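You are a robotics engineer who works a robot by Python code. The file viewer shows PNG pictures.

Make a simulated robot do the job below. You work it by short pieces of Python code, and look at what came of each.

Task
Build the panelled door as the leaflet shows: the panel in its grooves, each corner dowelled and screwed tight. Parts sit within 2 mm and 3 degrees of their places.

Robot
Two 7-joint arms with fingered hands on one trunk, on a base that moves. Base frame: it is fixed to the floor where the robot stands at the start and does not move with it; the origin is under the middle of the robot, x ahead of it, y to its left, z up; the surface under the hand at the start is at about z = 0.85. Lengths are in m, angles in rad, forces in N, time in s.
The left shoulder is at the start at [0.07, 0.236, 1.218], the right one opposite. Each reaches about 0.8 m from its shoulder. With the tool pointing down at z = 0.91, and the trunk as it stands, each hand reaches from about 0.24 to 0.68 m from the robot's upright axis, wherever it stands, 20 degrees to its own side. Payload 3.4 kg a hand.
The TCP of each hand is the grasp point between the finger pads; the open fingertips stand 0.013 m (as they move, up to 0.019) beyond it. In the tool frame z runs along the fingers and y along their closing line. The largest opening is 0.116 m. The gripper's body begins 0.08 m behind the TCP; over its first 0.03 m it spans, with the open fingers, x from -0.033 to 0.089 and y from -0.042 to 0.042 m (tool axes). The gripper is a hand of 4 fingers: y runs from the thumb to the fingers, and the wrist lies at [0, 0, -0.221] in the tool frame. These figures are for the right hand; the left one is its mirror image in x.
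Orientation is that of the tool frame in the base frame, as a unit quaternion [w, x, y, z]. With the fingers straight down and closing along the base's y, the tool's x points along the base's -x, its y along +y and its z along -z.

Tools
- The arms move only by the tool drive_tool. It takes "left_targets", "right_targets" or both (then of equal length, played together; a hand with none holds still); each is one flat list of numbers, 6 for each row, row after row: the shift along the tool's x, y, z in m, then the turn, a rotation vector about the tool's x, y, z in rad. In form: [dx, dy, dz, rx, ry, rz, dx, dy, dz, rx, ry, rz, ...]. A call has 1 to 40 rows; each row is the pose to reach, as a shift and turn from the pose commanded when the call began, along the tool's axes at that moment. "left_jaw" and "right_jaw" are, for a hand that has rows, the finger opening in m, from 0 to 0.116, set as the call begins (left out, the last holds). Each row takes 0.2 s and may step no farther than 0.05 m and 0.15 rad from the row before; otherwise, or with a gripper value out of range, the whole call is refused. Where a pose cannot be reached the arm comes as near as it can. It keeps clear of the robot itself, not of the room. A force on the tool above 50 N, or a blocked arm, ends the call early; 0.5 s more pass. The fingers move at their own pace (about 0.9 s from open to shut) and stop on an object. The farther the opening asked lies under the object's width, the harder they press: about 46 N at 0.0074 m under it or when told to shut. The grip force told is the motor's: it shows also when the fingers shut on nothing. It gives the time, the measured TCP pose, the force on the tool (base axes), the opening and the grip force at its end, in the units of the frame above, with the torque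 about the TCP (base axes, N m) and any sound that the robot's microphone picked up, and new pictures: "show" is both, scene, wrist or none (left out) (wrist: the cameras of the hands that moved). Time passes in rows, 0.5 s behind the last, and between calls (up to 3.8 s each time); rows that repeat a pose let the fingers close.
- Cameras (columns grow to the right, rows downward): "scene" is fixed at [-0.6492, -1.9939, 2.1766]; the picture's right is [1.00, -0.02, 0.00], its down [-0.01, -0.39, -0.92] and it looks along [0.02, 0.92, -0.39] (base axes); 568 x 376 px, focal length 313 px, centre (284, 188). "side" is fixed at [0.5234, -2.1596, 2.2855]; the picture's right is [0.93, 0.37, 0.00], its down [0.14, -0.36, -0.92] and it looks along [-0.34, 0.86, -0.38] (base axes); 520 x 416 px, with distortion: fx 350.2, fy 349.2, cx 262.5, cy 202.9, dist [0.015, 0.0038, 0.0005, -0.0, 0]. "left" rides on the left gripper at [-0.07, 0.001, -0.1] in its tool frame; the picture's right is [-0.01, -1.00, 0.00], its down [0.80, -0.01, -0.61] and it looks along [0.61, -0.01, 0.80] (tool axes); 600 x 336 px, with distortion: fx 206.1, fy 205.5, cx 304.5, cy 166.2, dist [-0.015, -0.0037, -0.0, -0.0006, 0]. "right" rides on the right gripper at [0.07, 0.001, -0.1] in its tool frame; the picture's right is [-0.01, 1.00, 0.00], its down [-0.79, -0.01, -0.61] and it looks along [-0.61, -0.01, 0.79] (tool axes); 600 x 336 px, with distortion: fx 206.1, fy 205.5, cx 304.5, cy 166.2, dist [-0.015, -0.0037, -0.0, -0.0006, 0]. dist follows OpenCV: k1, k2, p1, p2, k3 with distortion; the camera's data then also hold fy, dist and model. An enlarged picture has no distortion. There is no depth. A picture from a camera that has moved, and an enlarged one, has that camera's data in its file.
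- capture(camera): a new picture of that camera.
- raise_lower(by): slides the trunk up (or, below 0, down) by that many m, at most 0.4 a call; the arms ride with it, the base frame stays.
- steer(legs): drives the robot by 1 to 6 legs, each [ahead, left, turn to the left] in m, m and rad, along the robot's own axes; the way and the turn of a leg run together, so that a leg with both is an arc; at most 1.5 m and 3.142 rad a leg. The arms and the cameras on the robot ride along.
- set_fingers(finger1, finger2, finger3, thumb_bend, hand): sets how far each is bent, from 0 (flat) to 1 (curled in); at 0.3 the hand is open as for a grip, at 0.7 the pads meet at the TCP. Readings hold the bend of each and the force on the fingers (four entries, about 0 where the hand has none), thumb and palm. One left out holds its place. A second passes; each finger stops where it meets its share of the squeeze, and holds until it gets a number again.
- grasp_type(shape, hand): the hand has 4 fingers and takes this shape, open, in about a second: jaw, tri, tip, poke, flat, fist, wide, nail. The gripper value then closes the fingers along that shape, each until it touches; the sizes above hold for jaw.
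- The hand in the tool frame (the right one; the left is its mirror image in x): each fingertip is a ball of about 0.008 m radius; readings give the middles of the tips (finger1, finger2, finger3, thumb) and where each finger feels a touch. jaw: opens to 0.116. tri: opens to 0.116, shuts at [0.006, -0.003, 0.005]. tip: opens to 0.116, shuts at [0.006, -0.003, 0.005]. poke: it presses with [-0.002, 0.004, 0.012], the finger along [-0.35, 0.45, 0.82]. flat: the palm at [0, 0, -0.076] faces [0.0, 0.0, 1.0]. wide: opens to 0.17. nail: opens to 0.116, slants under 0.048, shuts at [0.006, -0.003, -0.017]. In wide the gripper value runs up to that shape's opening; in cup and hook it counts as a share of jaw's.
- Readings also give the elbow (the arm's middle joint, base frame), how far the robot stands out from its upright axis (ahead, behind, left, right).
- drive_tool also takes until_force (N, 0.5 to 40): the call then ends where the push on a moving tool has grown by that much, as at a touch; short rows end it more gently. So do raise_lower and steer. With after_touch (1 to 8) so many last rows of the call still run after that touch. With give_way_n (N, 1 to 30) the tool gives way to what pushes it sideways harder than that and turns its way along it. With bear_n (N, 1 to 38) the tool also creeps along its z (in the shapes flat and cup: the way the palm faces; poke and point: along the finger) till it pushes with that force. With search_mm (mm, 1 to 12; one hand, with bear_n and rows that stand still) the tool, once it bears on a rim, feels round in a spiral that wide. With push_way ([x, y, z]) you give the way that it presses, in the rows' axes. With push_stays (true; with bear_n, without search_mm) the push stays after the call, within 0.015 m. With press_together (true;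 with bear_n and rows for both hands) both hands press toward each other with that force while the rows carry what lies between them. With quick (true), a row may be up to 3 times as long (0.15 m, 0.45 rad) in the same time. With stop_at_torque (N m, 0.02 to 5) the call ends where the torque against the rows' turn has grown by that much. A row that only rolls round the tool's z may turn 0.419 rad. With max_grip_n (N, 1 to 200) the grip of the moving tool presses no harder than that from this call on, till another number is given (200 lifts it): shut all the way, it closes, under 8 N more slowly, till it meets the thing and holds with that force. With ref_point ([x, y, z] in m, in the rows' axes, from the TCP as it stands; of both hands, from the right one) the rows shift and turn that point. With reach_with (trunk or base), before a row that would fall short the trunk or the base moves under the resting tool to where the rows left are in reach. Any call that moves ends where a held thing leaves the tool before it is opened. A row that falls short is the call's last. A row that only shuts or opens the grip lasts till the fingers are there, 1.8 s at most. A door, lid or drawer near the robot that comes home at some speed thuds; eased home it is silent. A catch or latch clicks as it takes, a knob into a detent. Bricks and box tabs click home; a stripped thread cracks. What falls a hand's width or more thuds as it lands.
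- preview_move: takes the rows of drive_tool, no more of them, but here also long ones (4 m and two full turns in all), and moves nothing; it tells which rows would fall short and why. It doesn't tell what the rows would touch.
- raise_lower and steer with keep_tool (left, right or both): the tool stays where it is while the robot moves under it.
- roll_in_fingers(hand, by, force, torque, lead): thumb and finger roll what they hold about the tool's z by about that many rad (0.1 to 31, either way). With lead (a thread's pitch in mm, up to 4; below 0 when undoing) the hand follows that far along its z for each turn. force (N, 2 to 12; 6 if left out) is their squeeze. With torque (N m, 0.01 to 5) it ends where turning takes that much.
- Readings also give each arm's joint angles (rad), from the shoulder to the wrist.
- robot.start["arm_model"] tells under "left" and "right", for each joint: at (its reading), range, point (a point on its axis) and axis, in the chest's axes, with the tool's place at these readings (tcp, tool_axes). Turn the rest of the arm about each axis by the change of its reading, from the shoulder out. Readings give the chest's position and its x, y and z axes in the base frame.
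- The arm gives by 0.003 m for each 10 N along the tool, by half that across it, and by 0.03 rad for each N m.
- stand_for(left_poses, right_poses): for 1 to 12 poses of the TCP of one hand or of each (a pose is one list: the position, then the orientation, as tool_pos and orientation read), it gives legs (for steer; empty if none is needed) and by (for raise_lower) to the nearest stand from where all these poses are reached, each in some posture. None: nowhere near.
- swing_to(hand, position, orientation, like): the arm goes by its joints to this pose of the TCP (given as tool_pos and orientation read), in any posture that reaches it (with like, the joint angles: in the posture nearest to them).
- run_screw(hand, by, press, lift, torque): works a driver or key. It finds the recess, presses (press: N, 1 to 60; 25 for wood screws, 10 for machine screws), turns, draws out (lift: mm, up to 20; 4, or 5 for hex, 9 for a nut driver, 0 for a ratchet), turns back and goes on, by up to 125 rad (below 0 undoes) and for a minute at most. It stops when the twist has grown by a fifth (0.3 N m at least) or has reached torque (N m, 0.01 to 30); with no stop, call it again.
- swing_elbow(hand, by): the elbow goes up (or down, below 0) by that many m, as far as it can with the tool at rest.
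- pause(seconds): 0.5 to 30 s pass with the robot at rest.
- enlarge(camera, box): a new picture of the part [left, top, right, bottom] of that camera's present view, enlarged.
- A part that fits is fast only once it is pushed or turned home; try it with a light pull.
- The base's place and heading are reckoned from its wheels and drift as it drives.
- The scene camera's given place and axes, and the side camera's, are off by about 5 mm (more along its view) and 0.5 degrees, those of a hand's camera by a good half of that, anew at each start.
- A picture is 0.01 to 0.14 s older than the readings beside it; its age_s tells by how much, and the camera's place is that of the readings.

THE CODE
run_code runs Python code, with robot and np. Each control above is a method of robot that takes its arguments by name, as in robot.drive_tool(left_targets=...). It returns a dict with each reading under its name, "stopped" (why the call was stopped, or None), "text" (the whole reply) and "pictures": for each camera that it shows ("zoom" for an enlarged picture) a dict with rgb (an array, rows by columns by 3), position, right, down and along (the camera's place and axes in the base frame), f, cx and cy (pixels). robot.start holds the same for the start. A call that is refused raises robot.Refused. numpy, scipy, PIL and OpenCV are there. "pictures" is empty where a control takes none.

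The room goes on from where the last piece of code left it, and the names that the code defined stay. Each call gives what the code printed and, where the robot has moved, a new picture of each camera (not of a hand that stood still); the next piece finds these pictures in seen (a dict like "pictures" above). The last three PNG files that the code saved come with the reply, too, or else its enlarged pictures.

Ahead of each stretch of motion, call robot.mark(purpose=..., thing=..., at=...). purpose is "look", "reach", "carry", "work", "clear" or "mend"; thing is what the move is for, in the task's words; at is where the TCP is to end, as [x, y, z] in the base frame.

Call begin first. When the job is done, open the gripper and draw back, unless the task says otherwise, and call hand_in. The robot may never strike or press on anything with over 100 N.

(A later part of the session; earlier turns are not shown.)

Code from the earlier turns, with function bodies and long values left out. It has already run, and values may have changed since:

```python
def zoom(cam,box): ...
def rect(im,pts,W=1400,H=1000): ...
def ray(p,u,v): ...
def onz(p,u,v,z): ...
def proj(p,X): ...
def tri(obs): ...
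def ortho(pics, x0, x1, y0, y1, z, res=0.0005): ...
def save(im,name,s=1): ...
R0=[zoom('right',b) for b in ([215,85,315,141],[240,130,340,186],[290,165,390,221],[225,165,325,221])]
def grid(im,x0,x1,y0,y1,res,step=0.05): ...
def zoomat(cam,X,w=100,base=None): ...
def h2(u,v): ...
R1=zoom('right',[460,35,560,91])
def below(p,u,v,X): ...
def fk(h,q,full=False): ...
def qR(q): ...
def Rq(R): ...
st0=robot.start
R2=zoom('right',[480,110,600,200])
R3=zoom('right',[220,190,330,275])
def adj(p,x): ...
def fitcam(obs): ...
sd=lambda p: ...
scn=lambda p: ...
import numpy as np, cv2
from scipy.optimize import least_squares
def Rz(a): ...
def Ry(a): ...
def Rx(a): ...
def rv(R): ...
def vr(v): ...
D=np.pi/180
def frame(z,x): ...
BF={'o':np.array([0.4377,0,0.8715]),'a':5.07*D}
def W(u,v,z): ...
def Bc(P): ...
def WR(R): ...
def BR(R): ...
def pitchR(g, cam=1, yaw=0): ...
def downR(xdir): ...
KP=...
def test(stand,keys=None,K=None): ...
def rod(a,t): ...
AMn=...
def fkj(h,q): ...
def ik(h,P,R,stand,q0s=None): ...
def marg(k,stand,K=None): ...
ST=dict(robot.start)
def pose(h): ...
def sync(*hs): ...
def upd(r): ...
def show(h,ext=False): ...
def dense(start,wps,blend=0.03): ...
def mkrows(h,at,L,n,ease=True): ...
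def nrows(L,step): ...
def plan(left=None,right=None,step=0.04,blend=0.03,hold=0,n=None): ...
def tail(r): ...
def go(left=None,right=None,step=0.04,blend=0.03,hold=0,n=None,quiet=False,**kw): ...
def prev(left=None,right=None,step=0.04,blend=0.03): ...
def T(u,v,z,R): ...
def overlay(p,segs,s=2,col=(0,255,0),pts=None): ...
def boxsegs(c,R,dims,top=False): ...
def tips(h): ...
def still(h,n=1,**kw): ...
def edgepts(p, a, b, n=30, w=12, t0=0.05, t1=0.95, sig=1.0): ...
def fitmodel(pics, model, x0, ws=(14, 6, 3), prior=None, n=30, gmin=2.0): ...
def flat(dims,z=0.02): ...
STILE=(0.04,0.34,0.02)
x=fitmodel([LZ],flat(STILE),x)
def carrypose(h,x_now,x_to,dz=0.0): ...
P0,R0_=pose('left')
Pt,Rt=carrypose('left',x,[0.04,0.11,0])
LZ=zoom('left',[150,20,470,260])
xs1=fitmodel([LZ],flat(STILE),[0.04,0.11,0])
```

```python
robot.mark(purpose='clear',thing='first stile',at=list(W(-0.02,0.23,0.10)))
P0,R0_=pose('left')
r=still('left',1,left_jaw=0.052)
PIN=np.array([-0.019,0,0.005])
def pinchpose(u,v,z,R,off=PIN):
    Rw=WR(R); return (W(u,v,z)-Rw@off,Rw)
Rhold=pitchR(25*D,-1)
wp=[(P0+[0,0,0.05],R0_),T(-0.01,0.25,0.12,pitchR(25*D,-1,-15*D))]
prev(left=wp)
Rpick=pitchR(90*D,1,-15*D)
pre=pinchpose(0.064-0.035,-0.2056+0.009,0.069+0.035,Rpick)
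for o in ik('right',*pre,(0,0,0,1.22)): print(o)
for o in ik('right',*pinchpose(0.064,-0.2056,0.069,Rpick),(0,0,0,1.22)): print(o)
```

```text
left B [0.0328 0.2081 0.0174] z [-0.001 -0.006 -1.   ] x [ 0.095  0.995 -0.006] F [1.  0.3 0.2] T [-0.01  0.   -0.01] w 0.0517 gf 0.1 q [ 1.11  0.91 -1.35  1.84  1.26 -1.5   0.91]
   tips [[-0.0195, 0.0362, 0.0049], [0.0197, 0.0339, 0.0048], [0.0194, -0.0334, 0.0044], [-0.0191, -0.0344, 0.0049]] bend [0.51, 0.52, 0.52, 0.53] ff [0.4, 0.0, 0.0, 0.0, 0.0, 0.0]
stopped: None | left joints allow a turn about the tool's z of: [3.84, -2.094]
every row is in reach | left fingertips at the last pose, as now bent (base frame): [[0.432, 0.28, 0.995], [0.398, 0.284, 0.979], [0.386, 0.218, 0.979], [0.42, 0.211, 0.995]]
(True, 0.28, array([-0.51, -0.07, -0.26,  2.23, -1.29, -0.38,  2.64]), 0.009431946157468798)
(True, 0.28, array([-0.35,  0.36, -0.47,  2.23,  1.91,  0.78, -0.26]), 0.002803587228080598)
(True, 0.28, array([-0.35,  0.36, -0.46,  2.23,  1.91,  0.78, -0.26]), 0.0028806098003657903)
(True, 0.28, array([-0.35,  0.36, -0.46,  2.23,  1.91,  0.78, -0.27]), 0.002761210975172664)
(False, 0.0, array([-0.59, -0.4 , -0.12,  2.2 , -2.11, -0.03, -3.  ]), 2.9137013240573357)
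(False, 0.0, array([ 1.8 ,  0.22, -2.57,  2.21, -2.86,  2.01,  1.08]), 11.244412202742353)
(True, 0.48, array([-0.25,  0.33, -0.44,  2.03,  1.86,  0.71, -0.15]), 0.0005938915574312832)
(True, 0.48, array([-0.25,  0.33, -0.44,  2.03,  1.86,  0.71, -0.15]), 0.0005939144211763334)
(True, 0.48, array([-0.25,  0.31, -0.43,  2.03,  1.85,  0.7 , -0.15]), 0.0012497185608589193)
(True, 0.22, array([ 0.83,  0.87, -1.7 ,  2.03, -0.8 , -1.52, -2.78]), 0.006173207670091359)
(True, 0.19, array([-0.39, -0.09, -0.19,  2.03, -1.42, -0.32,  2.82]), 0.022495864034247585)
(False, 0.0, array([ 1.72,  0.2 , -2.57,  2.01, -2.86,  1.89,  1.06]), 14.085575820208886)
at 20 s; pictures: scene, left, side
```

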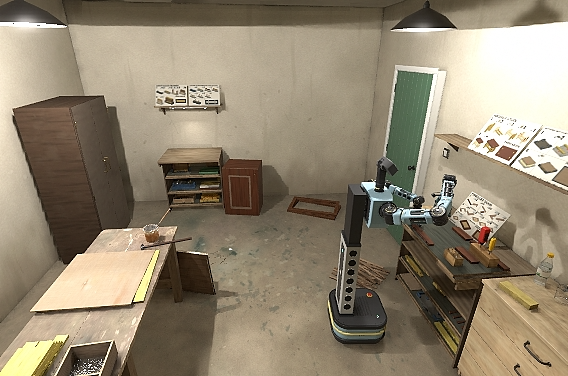

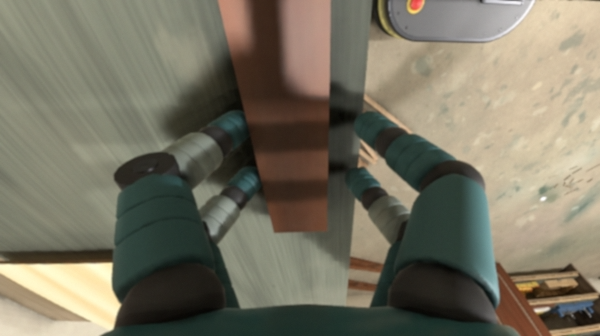

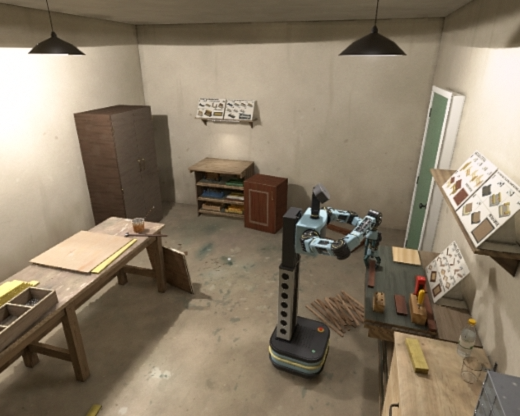

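```python
LZ=zoom('left',[150,20,470,260]); xs1=fitmodel([LZ],flat(STILE),xs1)
wpL=[(P0+Rz(BF['a'])@[0.006,0,0.0],R0_),(P0+Rz(BF['a'])@[0.006,0,0.06],R0_),T(-0.01,0.25,0.14,pitchR(25*D,-1,-15*D))]
Pr,Rr=pose('right')
mid=T(0.02,-0.19,0.25,pitchR(40*D,1,0)@Rz(-90*D)); print(BR(mid[1]))
wpR=[mid,pre]
r=prev(right=wpR)
r=prev(left=wpL,right=wpR)
print(r.keys())
```

```text
fit [ 0.0369  0.1078 -0.0338] n 30 inl 28 med 0.13
[[ 0.      0.766   0.6428]
 [ 1.     -0.      0.    ]
 [ 0.      0.6428 -0.766 ]]
right hand would fall short: row 18, 19, 20, 21, 22, 23, 24, 25, 26, 27, 28, 29 (row 18: joint 4 at its end (1 is at the shoulder); short by 0.003 m and 0.052 rad; another posture of the arm reaches the last pose; with reach_with the robot looks for a place from which the rows are in reach) | right fingertips at the last pose, as now bent (base frame): [[0.471, -0.258, 1.014], [0.471, -0.258, 0.976], [0.494, -0.128, 0.976], [0.494, -0.128, 1.014]]
right hand would fall short: row 18, 19, 20, 21, 22, 23, 24, 25, 26, 27, 28, 29 (row 18: joint 4 at its end (1 is at the shoulder); short by 0.003 m and 0.052 rad; another posture of the arm reaches the last pose; with reach_with the robot looks for a place from which the rows are in reach) | left fingertips at the last pose, as now bent (base frame): [[0.432, 0.279, 1.015], [0.398, 0.284, 0.999], [0.386, 0.218, 0.999], [0.42, 0.211, 1.015]] | right fingertips at the last pose, as now bent (base frame): [[0.471, -0.258, 1.014], [0.471, -0.258, 0.976], [0.494, -0.128, 0.976], [0.494, -0.128, 1.014]]
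dict_keys(['stopped', 'text', 'right hand would fall short', 'left fingertips at the last pose, as now bent (base frame)', 'right fingertips at the last pose, as now bent (base frame)', 'pictures'])
at 20 s; pictures: scene, side, 081_zoom.png
```

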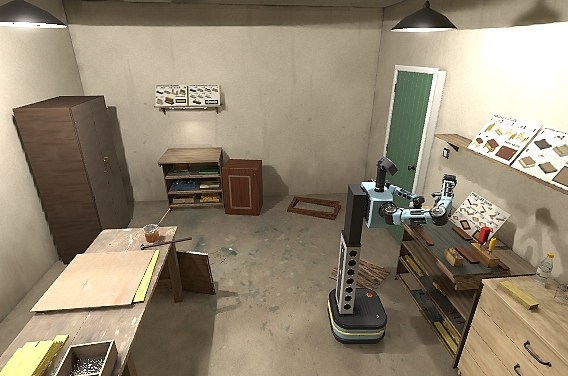

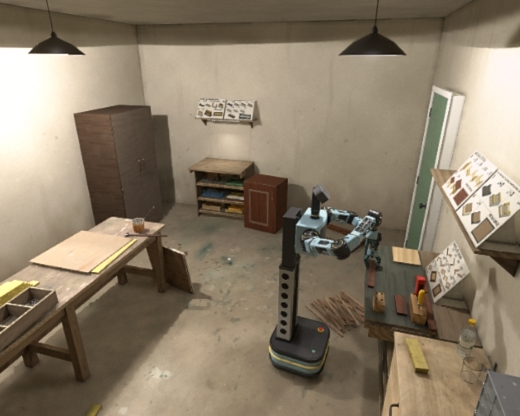

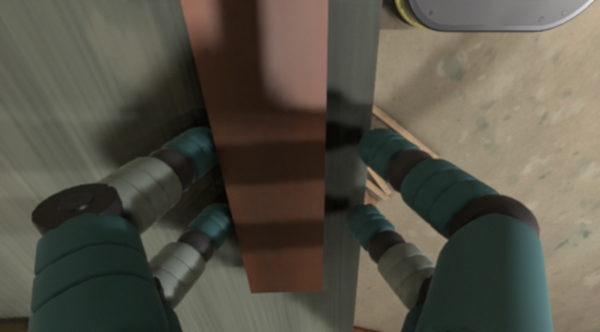

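```python
sync('left'); P0,R0_=pose('left')
r=go(left=[(P0+Rz(BF['a'])@[0.007,0,0.002],R0_)],left_jaw=0.058)
r=upd(robot.raise_lower(by=0.11)); sync(); show('left'); show('right'); print(ST['chest position'])
wpL=[T(-0.01,0.25,0.16,pitchR(25*D,-1,-15*D))]
for mid in [T(0.03,-0.19,0.25,pitchR(35*D,1,0)@Rz(-90*D)),T(0.03,-0.19,0.22,pitchR(25*D,1,0)@Rz(-60*D))]:
    r=prev(left=wpL,right=[mid,pre])
```

```text
left B [0.0395 0.2102 0.0179] z [-0.003  0.003 -1.   ] x [0.094 0.996 0.003] F [ 0.3 -0.9 -0.7] T [-0.01 -0.03  0.  ] w 0.0575 gf 0.0 q [ 1.12  0.89 -1.35  1.82  1.26 -1.51  0.9 ]
   err mm [-0.3  2.1 -1.5] rot [0.009 0.002 0.001]
stopped: None | left joints allow a turn about the tool's z of: [3.84, -2.094]
left B [0.0402 0.2104 0.1274] z [-0.003  0.003 -1.   ] x [0.094 0.996 0.003] F [ 0.   0.  -0.2] T [0.06 0.01 0.01] w 0.0577 gf 0.0 q [ 1.12  0.89 -1.35  1.82  1.27 -1.51  0.89]
right B [-0.0079 -0.1477  0.4467] z [-0.004  0.    -1.   ] x [-0.996  0.088  0.004] F [-0.2  0.7  0.5] T [ 0.01 -0.    0.01] w 0.1158 gf 0.0 q [ 1.87  0.65 -1.28  1.65  1.87 -2.01 -0.47]
[0.0044, -0.0013, 1.3268]
right hand would fall short: row 30, 31, 32 (row 30: joint 3, 5, 6 at its end (1 is at the shoulder); short by 0.001 m and 0.506 rad; another posture of the arm reaches the last pose; with reach_with the robot looks for a place from which the rows are in reach) | left fingertips at the last pose, as now bent (base frame): [[0.43, 0.281, 1.036], [0.396, 0.287, 1.019], [0.384, 0.214, 1.019], [0.417, 0.208, 1.036]] | right fingertips at the last pose, as now bent (base frame): [[0.471, -0.26, 1.015], [0.471, -0.26, 0.977], [0.494, -0.13, 0.977], [0.494, -0.13, 1.015]]
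right hand would fall short: row 31 (row 31: joint 3 at its end (1 is at the shoulder); short by 0.005 m and 4.555 rad; another posture of the arm reaches the last pose; with reach_with the robot looks for a place from which the rows are in reach) | left fingertips at the last pose, as now bent (base frame): [[0.43, 0.281, 1.036], [0.396, 0.287, 1.019], [0.384, 0.214, 1.019], [0.417, 0.208, 1.036]] | right fingertips at the last pose, as now bent (base frame): [[0.471, -0.26, 1.015], [0.471, -0.26, 0.977], [0.494, -0.13, 0.977], [0.494, -0.13, 1.015]]
at 23 s; pictures: scene, right, left, side
```

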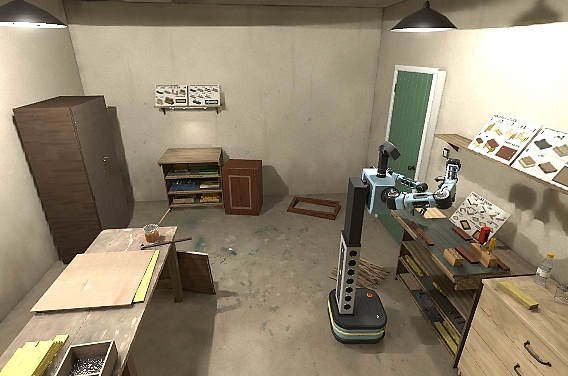

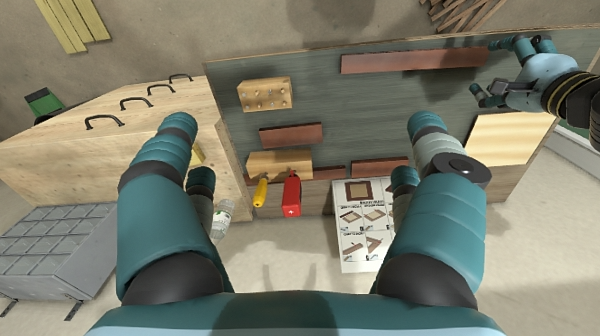

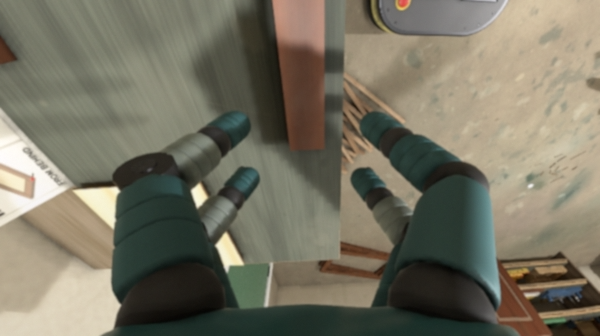

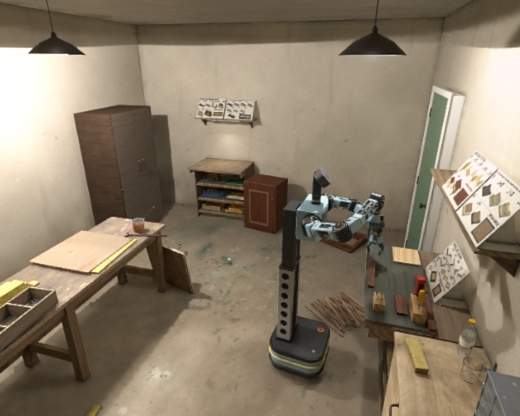

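```python
def snap(h,box):
    p=zoom(h,box); p['hand']=h; p['tool']=pose(h); p['tips']=np.array(ST[h+'_fingertips']); return p
VIEWS=[]
for p in R0+[R1,R2,R3]: p['hand']='right'; p['tool']=(np.array(st0['right_tool_pos']),qR(st0['right_orientation']))
RH=[snap('right',b) for b in ([220,68,320,124],[240,115,340,171],[335,35,495,125])]
def standnow(): x=ST['robot x, y, heading']; return (x[0],x[1],x[2],ST['chest position'][2])
def track(h,q,poses,stand,verbose=True):
    rg=AMn[h]['rg']; mid=rg.mean(1); half=(rg[:,1]-rg[:,0])/2; q=np.array(q,float); out=[]
    sts=stand if isinstance(stand,list) else [stand]*len(poses); w=np.array([300]*3+[60]*3); worst=0; mm=9
    for (P,R),s in zip(poses,sts):
        C=Rz(s[2]); Pc=C.T@(P-np.array([s[0],s[1],s[3]]))-np.array([0.0037,0.0014,0]); Rc=C.T@R; q0=q.copy()
        def f(q):
            p,T_,J,_=fkj(h,q); return np.concatenate([(p-Pc)*300,rv(T_@Rc.T)*60,((q-mid)/half)**5*0.5,(q-q0)*0.7])
        def jac(q):
            p,T_,J,_=fkj(h,q); return np.vstack([J*w[:,None],np.diag(2.5*((q-mid)/half)**4/half),np.eye(7)*0.7])
        r=least_squares(f,np.clip(q,rg[:,0]+1e-4,rg[:,1]-1e-4),jac,bounds=(rg[:,0],rg[:,1]),max_nfev=20); q=r.x
        worst=max(worst,np.linalg.norm(r.fun[:6])); mm=min(mm,np.minimum(q-rg[:,0],rg[:,1]-q).min())
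    if verbose: print('  end q',q.round(2),'worst err',round(worst,2),'min margin',round(mm,2))
    return q
def path(a,wps,n=25):
    at,L=dense(a,wps); return [at(L*i/n) for i in range(1,n+1)]
pick=pinchpose(0.064,-0.2056,0.069,Rpick); S0_=standnow(); F=(0.13,0.11,18*D,1.28)
q0s=[np.array([a,b,c,2.0,d,e,f_]) for a,b,c in[(-0.3,0.2,-0.3),(0.3,0.8,-1.0),(-0.6,-0.1,0.3)] for d,e,f_ in[(-1.3,-0.5,2.6),(1.9,0.7,-0.2),(-1,-1,-2.7),(0,-0.5,0),(2.8,0.7,0)]]
sols=[];
for o in ik('right',*pick,S0_,q0s):
    if o[0] and all(np.abs(o[2]-s).max()>0.4 for s in sols): sols.append(o[2]); print(o)
ins=pinchpose(0.09,0.23,0.01,pitchR(0))
midp=T(0.05,-0.12,0.16,pitchR(20*D))
for s in sols:
    print(s); q=track('right',s,path(pick,[(pick[0]+[0,0,0.06],pick[1]),midp]),S0_)
    C=Rz(F[2]); m2=(C@(midp[0]-[0,0,S0_[3]])+[F[0],F[1],F[3]],C@midp[1])
    q=track('right',q,path(m2,[ins]),F)
```

```text
(True, 0.88, array([ 0.02,  0.53, -0.86,  1.63,  1.73,  1.01,  0.38]), 0.0008614711323099008)
(True, 0.62, array([-0.23,  0.22, -0.43,  1.63,  1.36,  0.66,  0.39]), 0.004858454503922731)
(True, 0.39, array([-0.31, -0.01, -0.21,  1.63, -2.16, -0.45, -2.58]), 0.005128066698990995)
(True, 0.38, array([ 0.51,  0.69, -1.52,  1.63, -1.04, -1.38, -2.62]), 0.008675355051891126)
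(True, 0.27, array([ 0.15,  0.6 , -1.04,  1.63, -1.3 , -1.13, -2.73]), 0.014872396456532148)
[ 0.02  0.53 -0.86  1.63  1.73  1.01  0.38]
  end q [ 0.25 -0.31 -0.17  1.91  2.84  1.85 -1.59] worst err 0.02 min margin 0.0
  end q [ 0.19 -0.38 -0.4   1.55  2.86  1.88 -0.95] worst err 0.01 min margin 0.0
[-0.23  0.22 -0.43  1.63  1.36  0.66  0.39]
  end q [ 0.25 -0.31 -0.17  1.91  2.84  1.85 -1.59] worst err 0.01 min margin 0.03
  end q [ 0.19 -0.38 -0.4   1.55  2.86  1.88 -0.95] worst err 0.01 min margin 0.0
[-0.31 -0.01 -0.21  1.63 -2.16 -0.45 -2.58]
  end q [ 1.34  0.72 -1.58  1.91 -2.11  1.33 -0.4 ] worst err 20.72 min margin 0.0
  end q [ 1.25  0.26 -1.74  1.55 -1.88  1.32  0.01] worst err 0.0 min margin 0.61
[ 0.51  0.69 -1.52  1.63 -1.04 -1.38 -2.62]
  end q [ 2.17  0.28 -2.57  1.98  1.28 -0.62 -3.  ] worst err 5.36 min margin 0.0
  end q [ 1.61  0.13 -2.17  1.59  1.57 -0.98 -3.  ] worst err 5.08 min margin 0.0
[ 0.15  0.6  -1.04  1.63 -1.3  -1.13 -2.73]
  end q [ 2.17  0.28 -2.57  1.98  1.28 -0.62 -3.  ] worst err 5.36 min margin 0.0
  end q [ 1.61  0.13 -2.17  1.59  1.57 -0.98 -3.  ] worst err 5.08 min margin 0.0
at 23 s; pictures: 090_zoom.png, 091_zoom.png, 092_zoom.png
```

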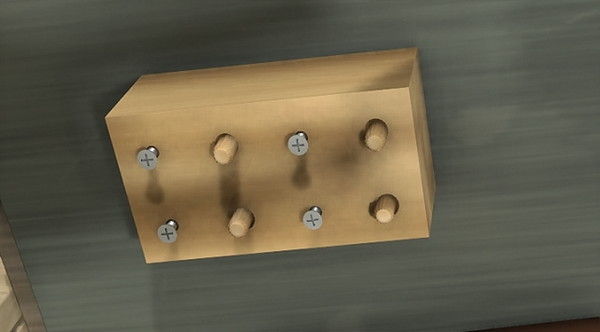

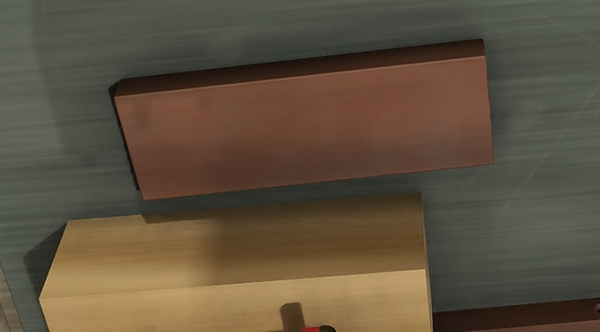

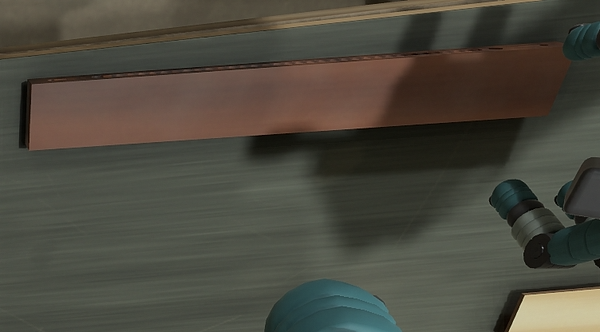

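```python
def bright(im,g=0.55):
    im=im['rgb'] if isinstance(im,dict) else im
    return (255*(im/255.0)**g).astype(np.uint8)
za=zoomat('scene',W(0.03,0.0,0.01),45); save(bright(za),'a.png',2)
zb=zoomat('side',W(0.03,0.1,0.01),60); save(bright(zb),'b.png',2)
zc=zoom('right',[335,40,415,84]); save(bright(zc),'c.png',2)
```

```text
at 23 s; pictures: a.png, b.png, c.png
```

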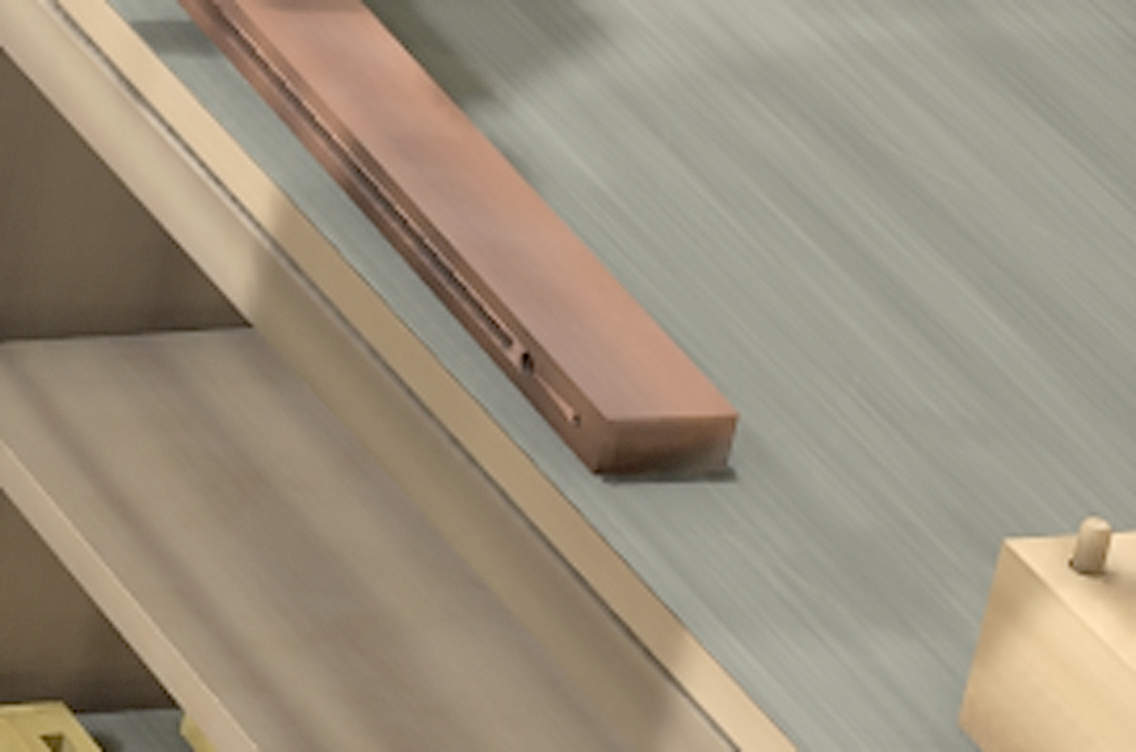

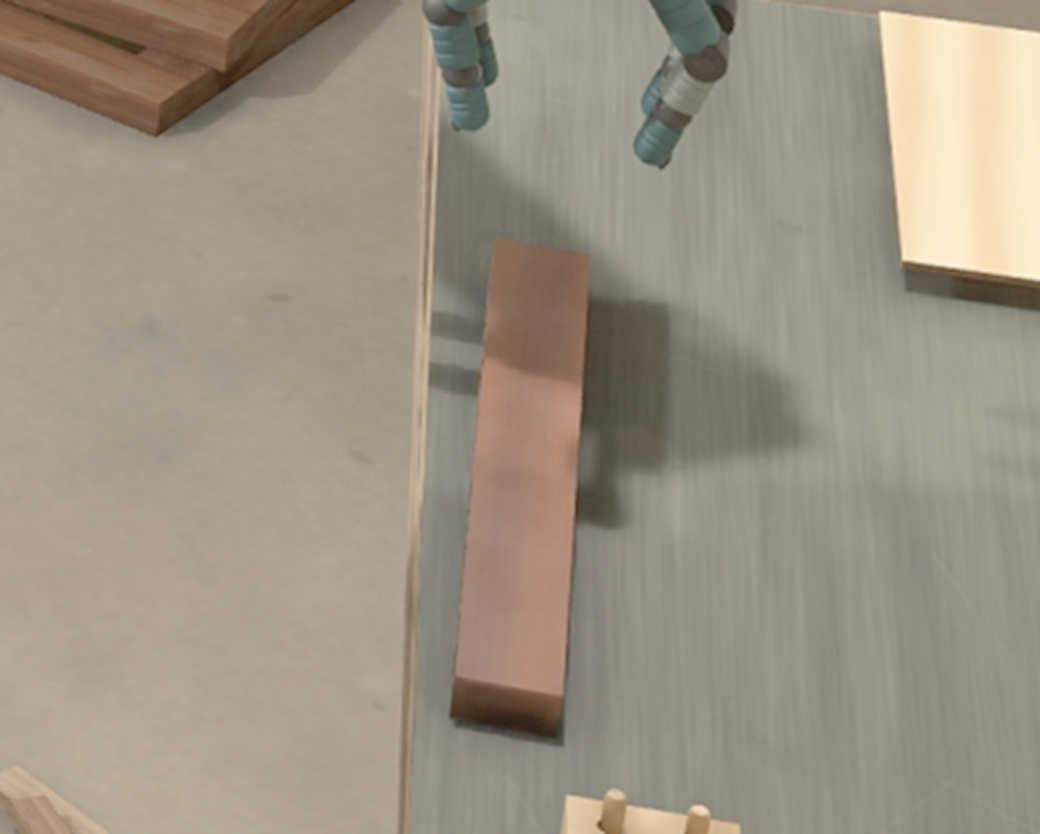

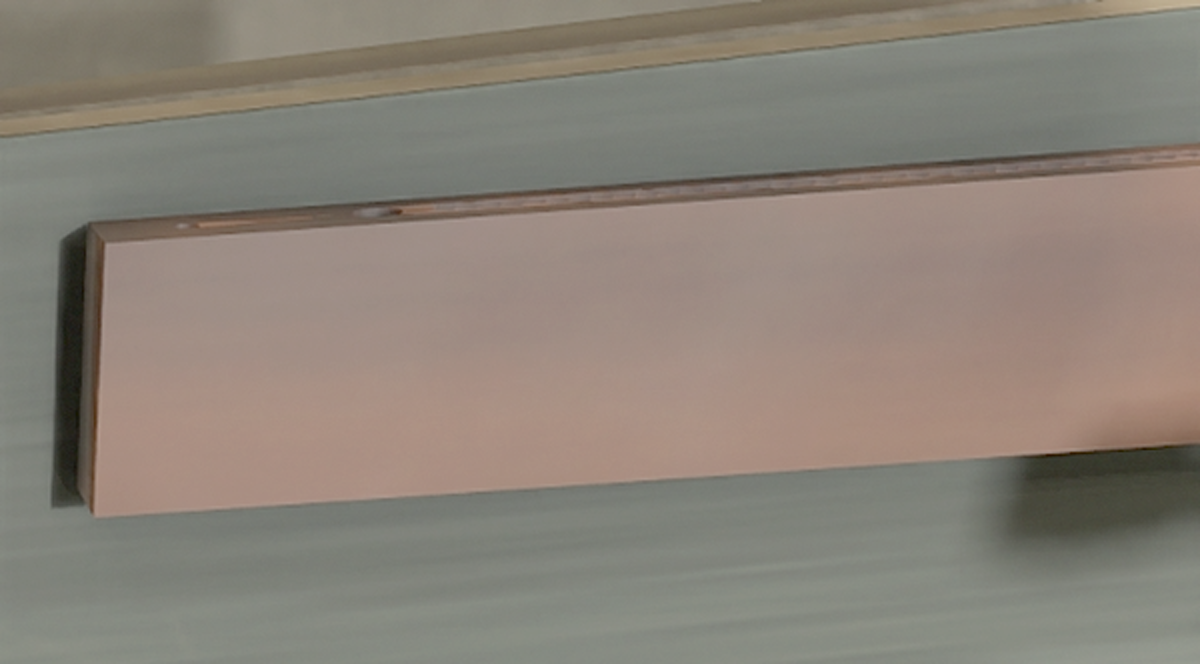

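```python
qRA=[np.array([0.8,0.5,-1.0,1.6,1.0,-1.4,2.4]),np.array([0.3,0.2,-0.4,1.8,0.2,-1.2,1.8])]
KP['dowelL']=('right',(0.085,0.235,0.015),pitchR(0)); KP['dowelR']=('right',(0.085,-0.015,0.015),pitchR(0))
KP['railL']=('right',(0.15,0.25,0.015),pitchR(0))
KP['holdL']=('left',(0.03,0.235,0.025),pitchR(25*D,1)); KP['holdR']=('left',(0.03,-0.015,0.025),pitchR(25*D,1))
for stand in [(0.13,0.11,18*D,1.28),(0.15,0.16,15*D,1.28),(0.10,0.14,25*D,1.28)]:
    print(np.round(stand,2))
    for k in ['dowelL','railB','railL','drv','drvup','screwup','dowelR','holdL','holdR']:
        h,p,R=KP[k]
        sol=[o for o in ik(h,W(*p),WR(R),stand,qRA if h=='right' else [np.array([0.5,0.6,-0.9,2.0,0.8,-1.4,-1.0])])]
        print('  ',k,[(o[0],o[1],o[2]) for o in sol[:1]])
```

```text
[0.13 0.11 0.31 1.28]
   dowelL [(True, 0.12, array([ 0.42, -0.  , -0.83,  1.61,  0.32, -1.89,  2.68]))]
   railB [(True, 0.48, array([ 1.22,  0.28, -1.43,  0.52,  1.36, -1.3 ,  0.47]))]
   railL [(True, 0.25, array([ 0.67, -0.01, -0.88,  1.31,  0.51, -1.76,  2.66]))]
   drv [(True, 0.44, array([ 1.33,  1.18, -1.33,  1.31,  1.48, -1.57,  1.91]))]
   drvup [(True, 0.38, array([ 1.87,  1.17, -1.82,  1.3 ,  1.68, -1.63,  1.91]))]
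   screwup [(True, 0.28, array([ 0.96,  2.2 , -0.81,  2.24,  1.99, -1.55,  1.97]))]
   dowelR [(True, 0.33, array([ 0.1 ,  0.89, -0.56,  2.18,  0.8 , -1.66,  2.6 ]))]
   holdL [(True, 0.34, array([ 0.6 ,  0.51, -1.43,  2.17,  0.26, -1.59, -0.31]))]
   holdR [(True, 0.0, array([ 0.61, -0.4 , -1.59,  1.33,  0.19, -1.63, -0.16]))]
[0.15 0.16 0.26 1.28]
   dowelL [(True, 0.09, array([ 0.36,  0.13, -0.88,  1.8 ,  0.38, -1.92,  2.71]))]
   railB [(True, 0.71, array([ 1.21,  0.45, -1.48,  0.81,  1.39, -1.3 ,  0.54]))]
   railL [(True, 0.2, array([ 0.59,  0.11, -0.92,  1.53,  0.54, -1.8 ,  2.68]))]
   drv [(True, 0.43, array([ 1.28,  1.21, -1.27,  1.31,  1.47, -1.58,  1.82]))]
   drvup [(True, 0.37, array([ 1.87,  1.21, -1.82,  1.29,  1.66, -1.64,  1.82]))]
   screwup [(True, 0.34, array([ 1.02,  2.22, -0.89,  2.18,  1.96, -1.57,  1.81]))]
   dowelR [(True, 0.27, array([-0.04,  1.02, -0.47,  2.25,  0.84, -1.58,  2.54]))]
   holdL [(True, 0.31, array([ 0.04,  0.25, -1.09,  2.16, -0.2 , -1.7 , -0.67]))]
   holdR [(False, 0.0, array([ 0.5 , -0.4 , -1.57,  1.36,  0.07, -1.6 , -0.14]))]
[0.1  0.14 0.44 1.28]
   dowelL [(True, 0.12, array([ 0.38,  0.24, -0.73,  1.77,  0.45, -1.89,  2.72]))]
   railB [(True, 0.59, array([ 1.2 ,  0.54, -1.42,  0.63,  1.41, -1.29,  0.44]))]
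   railL [(True, 0.22, array([ 0.59,  0.23, -0.77,  1.49,  0.57, -1.78,  2.66]))]
   drv [(True, 0.4, array([ 1.04,  1.3 , -0.97,  1.19,  1.41, -1.61,  1.76]))]
   drvup [(True, 0.53, array([-0.62,  2.03,  0.31,  1.18,  2.06, -1.4 ,  1.69]))]
   screwup [(True, 0.27, array([ 1.15,  2.29, -1.03,  2.11,  1.92, -1.62,  1.82]))]
   dowelR [(True, 0.31, array([-0.22,  1.13, -0.24,  2.2 ,  0.94, -1.47,  2.58]))]
   holdL [(True, 0.46, array([ 0.76,  0.25, -1.52,  1.93,  0.36, -1.54, -0.33]))]
   holdR [(False, 0.0, array([ 0.54, -0.4 , -1.57,  1.32,  0.13, -1.42, -0.3 ]))]
at 23 s; pictures: none, as the robot has not moved
```

```python
xs=fitmodel([RH[2]],flat(STILE),xs1); print(xs1)
xs=(xs+xs1)/2; Rg=downR(90*D+xs[2])
robot.mark(purpose='mend',thing='first stile',at=list(W(xs[0],xs[1],0.016)))
wp=[T(xs[0],xs[1],0.06,Rg),T(xs[0],xs[1],0.0165,Rg)]
r=go(left=wp,step=0.035,left_jaw=0.058)
r=still('left',2,left_jaw=0.0,max_grip_n=12)
P0,R0_=pose('left')
c=W(0.04,0.11,0.0165)
wp=[(P0+[0,0,0.025],R0_),((P0+c)/2+[0,0,0.03],Rz(-89*D)@R0_),(c+[0,0,0.025],Rz(-180*D-xs[2])@R0_),(c,Rz(-180*D-xs[2])@R0_)]
r=prev(left=wp,blend=0.015)
```

```text
fit [ 0.0382  0.1035 -0.0351] n 86 inl 68 med 0.14
[ 0.0369  0.1078 -0.0338]
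left B [0.0378 0.1068 0.0162] z [ 0.007 -0.005 -1.   ] x [ 0.038  0.999 -0.004] F [ 0.4 -0.  -0.3] T [-0.01 -0.01 -0.04] w 0.0577 gf 0.1 q [ 0.98  0.51 -1.46  1.48  1.06 -1.34  1.05]
   err mm [ 0.2  1.1 -0.3] rot [-0.005 -0.007 -0.003]
stopped: None | left joints allow a turn about the tool's z of: [4.014, -2.618]
left B [0.0376 0.1073 0.0167] z [ 0.007 -0.005 -1.   ] x [ 0.04   0.999 -0.004] F [ 0.4 -0.1  0.2] T [0.01 0.02 0.02] w 0.0345 gf 12.0 q [ 0.98  0.51 -1.46  1.48  1.06 -1.34  1.05]
   tips [[-0.019, 0.0262, 0.0046], [0.0186, 0.0264, 0.005], [0.0201, -0.0248, 0.0039], [-0.0193, -0.0238, 0.0038]] bend [0.57, 0.58, 0.59, 0.59] ff [11.8, 11.1, 10.4, 0.0, 12.5, 0.0]
stopped: None | left joints allow a turn about the tool's z of: [4.014, -2.618]
every row is in reach | left fingertips at the last pose, as now bent (base frame): [[0.44, 0.13, 0.884], [0.443, 0.092, 0.884], [0.493, 0.096, 0.885], [0.49, 0.134, 0.885]]
at 27 s; pictures: scene, left, side
```

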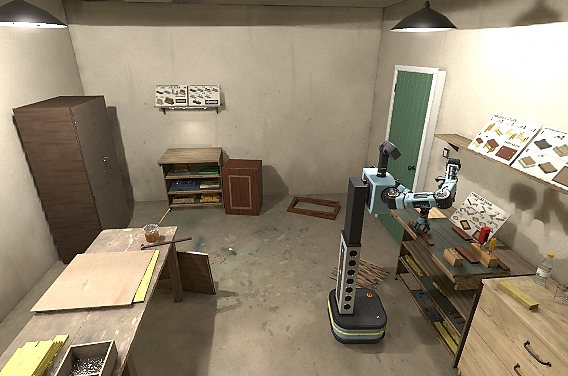

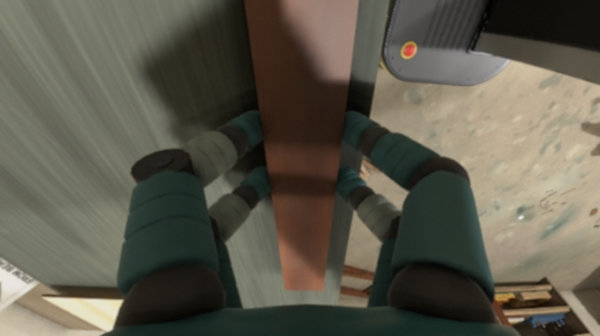

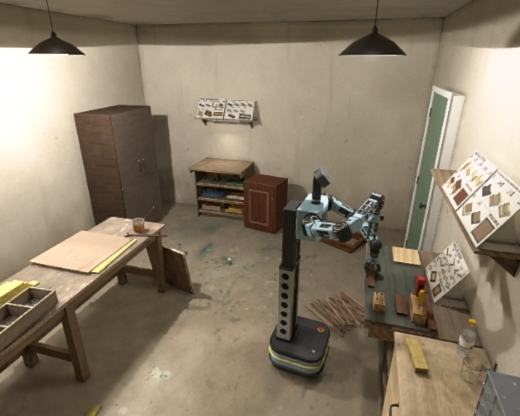

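```python
robot.mark(purpose='carry',thing='first stile',at=list(c))
r=go(left=wp,blend=0.015,step=0.045); show('left',1)
LZ=snap('left',[150,20,470,300]); xs1=fitmodel([LZ],flat(STILE),[0.04,0.11,0])
RZ=snap('right',[335,35,495,125]); xs2=fitmodel([RZ],flat(STILE),[0.04,0.11,0]); save(overlay(RZ,flat(STILE)(xs2),2),'a.png')
```

```text
left B [0.0401 0.1106 0.0163] z [-0.003  0.006 -1.   ] x [-0.007 -1.    -0.006] F [ 1.1 -0.7 -1.5] T [0.01 0.01 0.  ] w 0.0336 gf 12.3 q [ 1.2   0.5  -1.75  1.47  1.26 -1.2  -2.  ]
   err mm [ 0.1  0.6 -0.2] rot [ 0.001 -0.004 -0.001]
stopped: None | left joints allow a turn about the tool's z of: [1.047, -5.76]
left B [0.0401 0.1106 0.0163] z [-0.003  0.006 -1.   ] x [-0.007 -1.    -0.006] F [ 1.1 -0.7 -1.5] T [0.01 0.01 0.  ] w 0.0336 gf 12.3 q [ 1.2   0.5  -1.75  1.47  1.26 -1.2  -2.  ]
   tips [[-0.0186, 0.0245, 0.0049], [0.0192, 0.0247, 0.0052], [0.0201, -0.0248, 0.0039], [-0.0193, -0.0238, 0.0038]] bend [0.58, 0.58, 0.59, 0.59] ff [11.0, 10.6, 11.7, 0.0, 11.8, 0.0]
fit [ 0.0406  0.2208 -0.0018] n 14 inl 12 med 0.05
fit [0.0391 0.1112 0.0068] n 70 inl 44 med 0.57
at 33 s; pictures: scene, left, side, a.png
```

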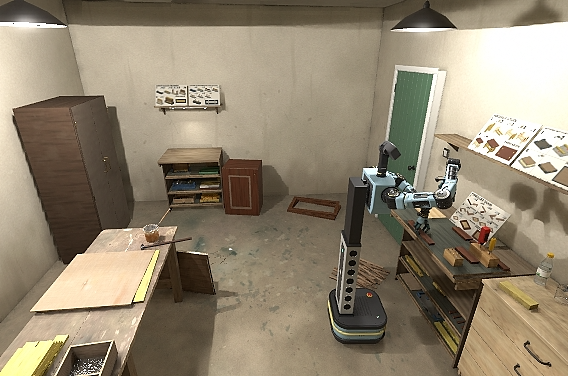

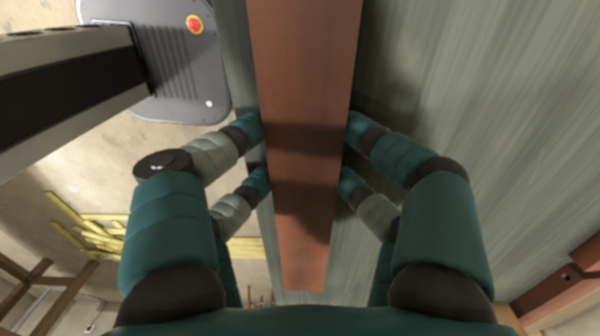

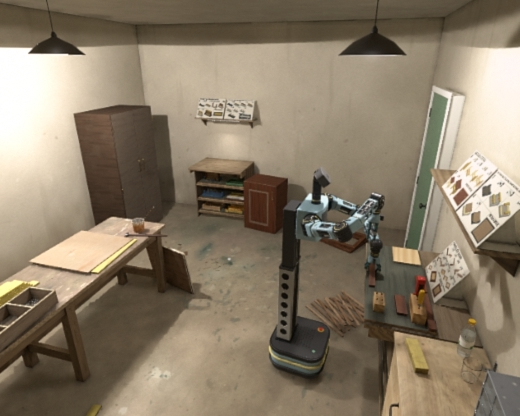

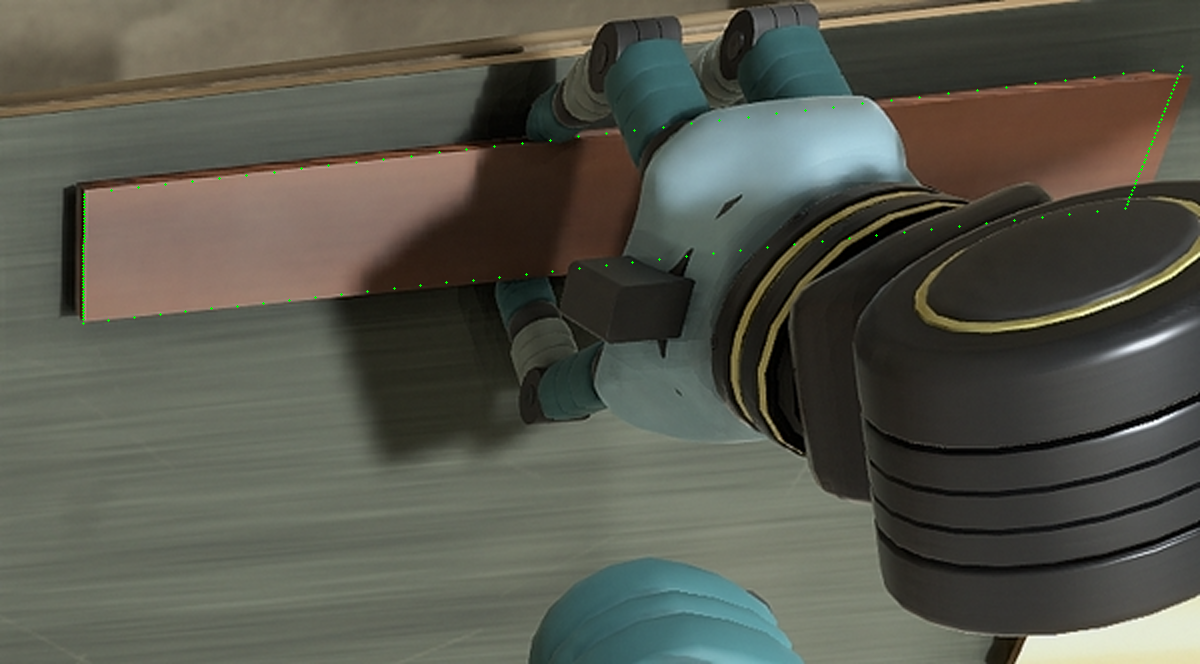

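```python
robot.mark(purpose='clear',thing='first stile',at=list(W(-0.02,0.18,0.15)))
r=still('left',1,left_jaw=0.052)
P0,R0_=pose('left')
r=go(left=[(P0+[0,0,0.05],R0_),T(-0.02,0.18,0.15,pitchR(25*D,1,-12*D))])
Rpick=pitchR(90*D,1,-15*D)
pre=pinchpose(0.064-0.03,-0.2056+0.008,0.069+0.04,Rpick)
sol=ik('right',*pre,standnow(),[np.array([0.02,0.53,-0.86,1.63,1.73,1.01,0.38]),np.array([-0.31,-0.01,-0.21,1.63,-2.16,-0.45,-2.58])]); print(sol)
def fkw(h,q,s=None):
    s=s or standnow(); P,R,J,ps=fkj(h,q); C=Rz(s[2]); o=np.array([s[0],s[1],s[3]])+C@[0.0037,0.0014,0]
    return C@P+o,C@R,ps@C.T+o
def sweep(h,q1,n=8,s=None):
    q0=np.array(ST[h+'_joint angles'])
    for t in np.linspace(0,1,n+1):
        P,R,ps=fkw(h,q0*(1-t)+np.array(q1)*t,s); print(round(t,2),'tcp',Bc(P).round(3),'z',BR(R)[:,2].round(2),'x',BR(R)[:,0].round(2),'elbow',Bc(ps[3]).round(2))
sweep('right',sol[0][2])
```

```text
left B [0.0395 0.1105 0.0166] z [-0.003  0.006 -1.   ] x [-0.005 -1.    -0.006] F [-0.2  0.9  0.6] T [ 0.03 -0.01  0.02] w 0.052 gf 0.0 q [ 1.2   0.5  -1.75  1.47  1.26 -1.2  -2.  ]
   tips [[-0.0185, 0.0341, 0.0058], [0.0181, 0.0346, 0.0053], [0.0183, -0.0345, 0.0055], [-0.0194, -0.0339, 0.0046]] bend [0.52, 0.52, 0.52, 0.52] ff [0.0, 0.0, 0.0, 0.0, 0.0, 0.0]
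stopped: None | left joints allow a turn about the tool's z of: [1.047, -5.76]
left B [-0.0197  0.1817  0.1508] z [ 0.415 -0.088 -0.905] x [ 0.886 -0.188  0.424] F [ 0.1 -0.1  0.2] T [-0.01  0.02 -0.01] w 0.052 gf 0.0 q [ 1.13  1.13 -1.56  2.41  0.73 -1.3  -0.31]
   err mm [0.3 1.7 0.8] rot [-0.    -0.002  0.   ]
stopped: None | left joints allow a turn about the tool's z of: [3.142, -4.712]
[(True, 0.66, array([-0.18,  0.5 , -0.7 ,  1.85,  1.69,  0.94,  0.23]), 0.00044589386466323863), (True, 0.29, array([-0.46, -0.11, -0.17,  1.85, -2.21, -0.35, -2.65]), 0.008306793016372334)]
0.0 tcp [-0.012 -0.148  0.45 ] z [ 0.  0. -1.] x [-1.    0.09 -0.  ] elbow [-0.18 -0.36  0.54]
0.12 tcp [ 0.018 -0.065  0.388] z [ 0.01  0.36 -0.93] x [-0.99  0.16  0.05] elbow [-0.16 -0.36  0.48]
0.25 tcp [0.037 0.007 0.351] z [ 0.04  0.67 -0.74] x [-0.95  0.26  0.19] elbow [-0.16 -0.36  0.42]
0.38 tcp [0.059 0.054 0.333] z [ 0.14  0.88 -0.46] x [-0.86  0.34  0.38] elbow [-0.18 -0.35  0.36]
0.5 tcp [0.085 0.067 0.32 ] z [ 0.34  0.92 -0.18] x [-0.71  0.37  0.6 ] elbow [-0.21 -0.35  0.31]
0.62 tcp [0.11  0.041 0.296] z [0.6  0.8  0.04] x [-0.51  0.34  0.79] elbow [-0.25 -0.34  0.27]
0.75 tcp [ 0.12  -0.019  0.253] z [0.84 0.53 0.13] x [-0.29  0.24  0.93] elbow [-0.3  -0.33  0.23]
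0.88 tcp [ 0.097 -0.103  0.192] z [0.98 0.15 0.1 ] x [-0.11  0.11  0.99] elbow [-0.36 -0.32  0.21]
1.0 tcp [ 0.029 -0.195  0.128] z [ 0.97 -0.26 -0.  ] x [ 0. -0.  1.] elbow [-0.42 -0.31  0.21]
at 38 s; pictures: scene, left, side
```

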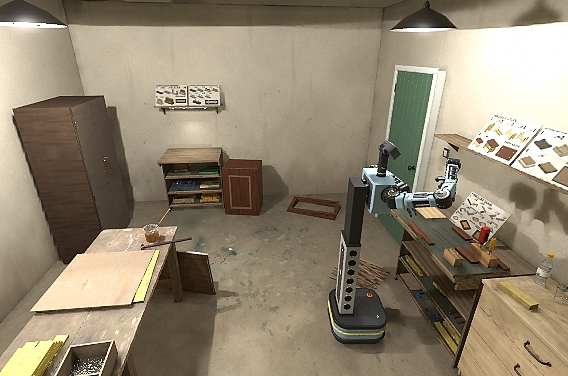

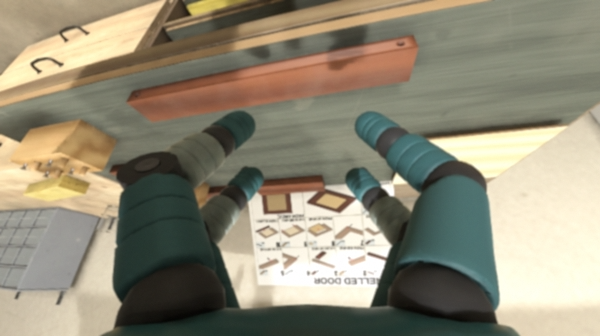

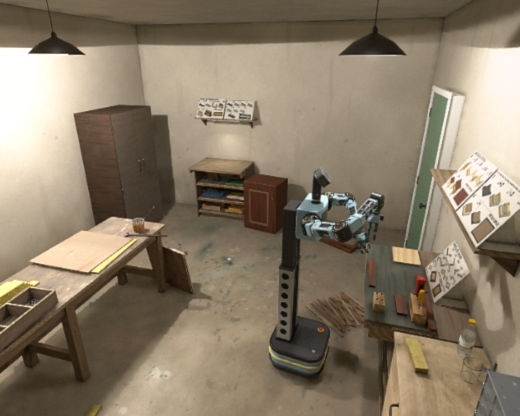

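```python
za=zoom('left',[240,185,400,290]); save(za['rgb'][::-1,::-1],'a.png',2)
zb=zoom('left',[250,230,350,286]); save(zb['rgb'][::-1,::-1],'b.png',2)
LPn=snap('left',[420,110,570,194]); save(bright(LPn)[::-1,::-1],'c.png',2)
LSt=snap('left',[330,25,430,81])
```

```text
at 38 s; pictures: a.png, b.png, c.png
```

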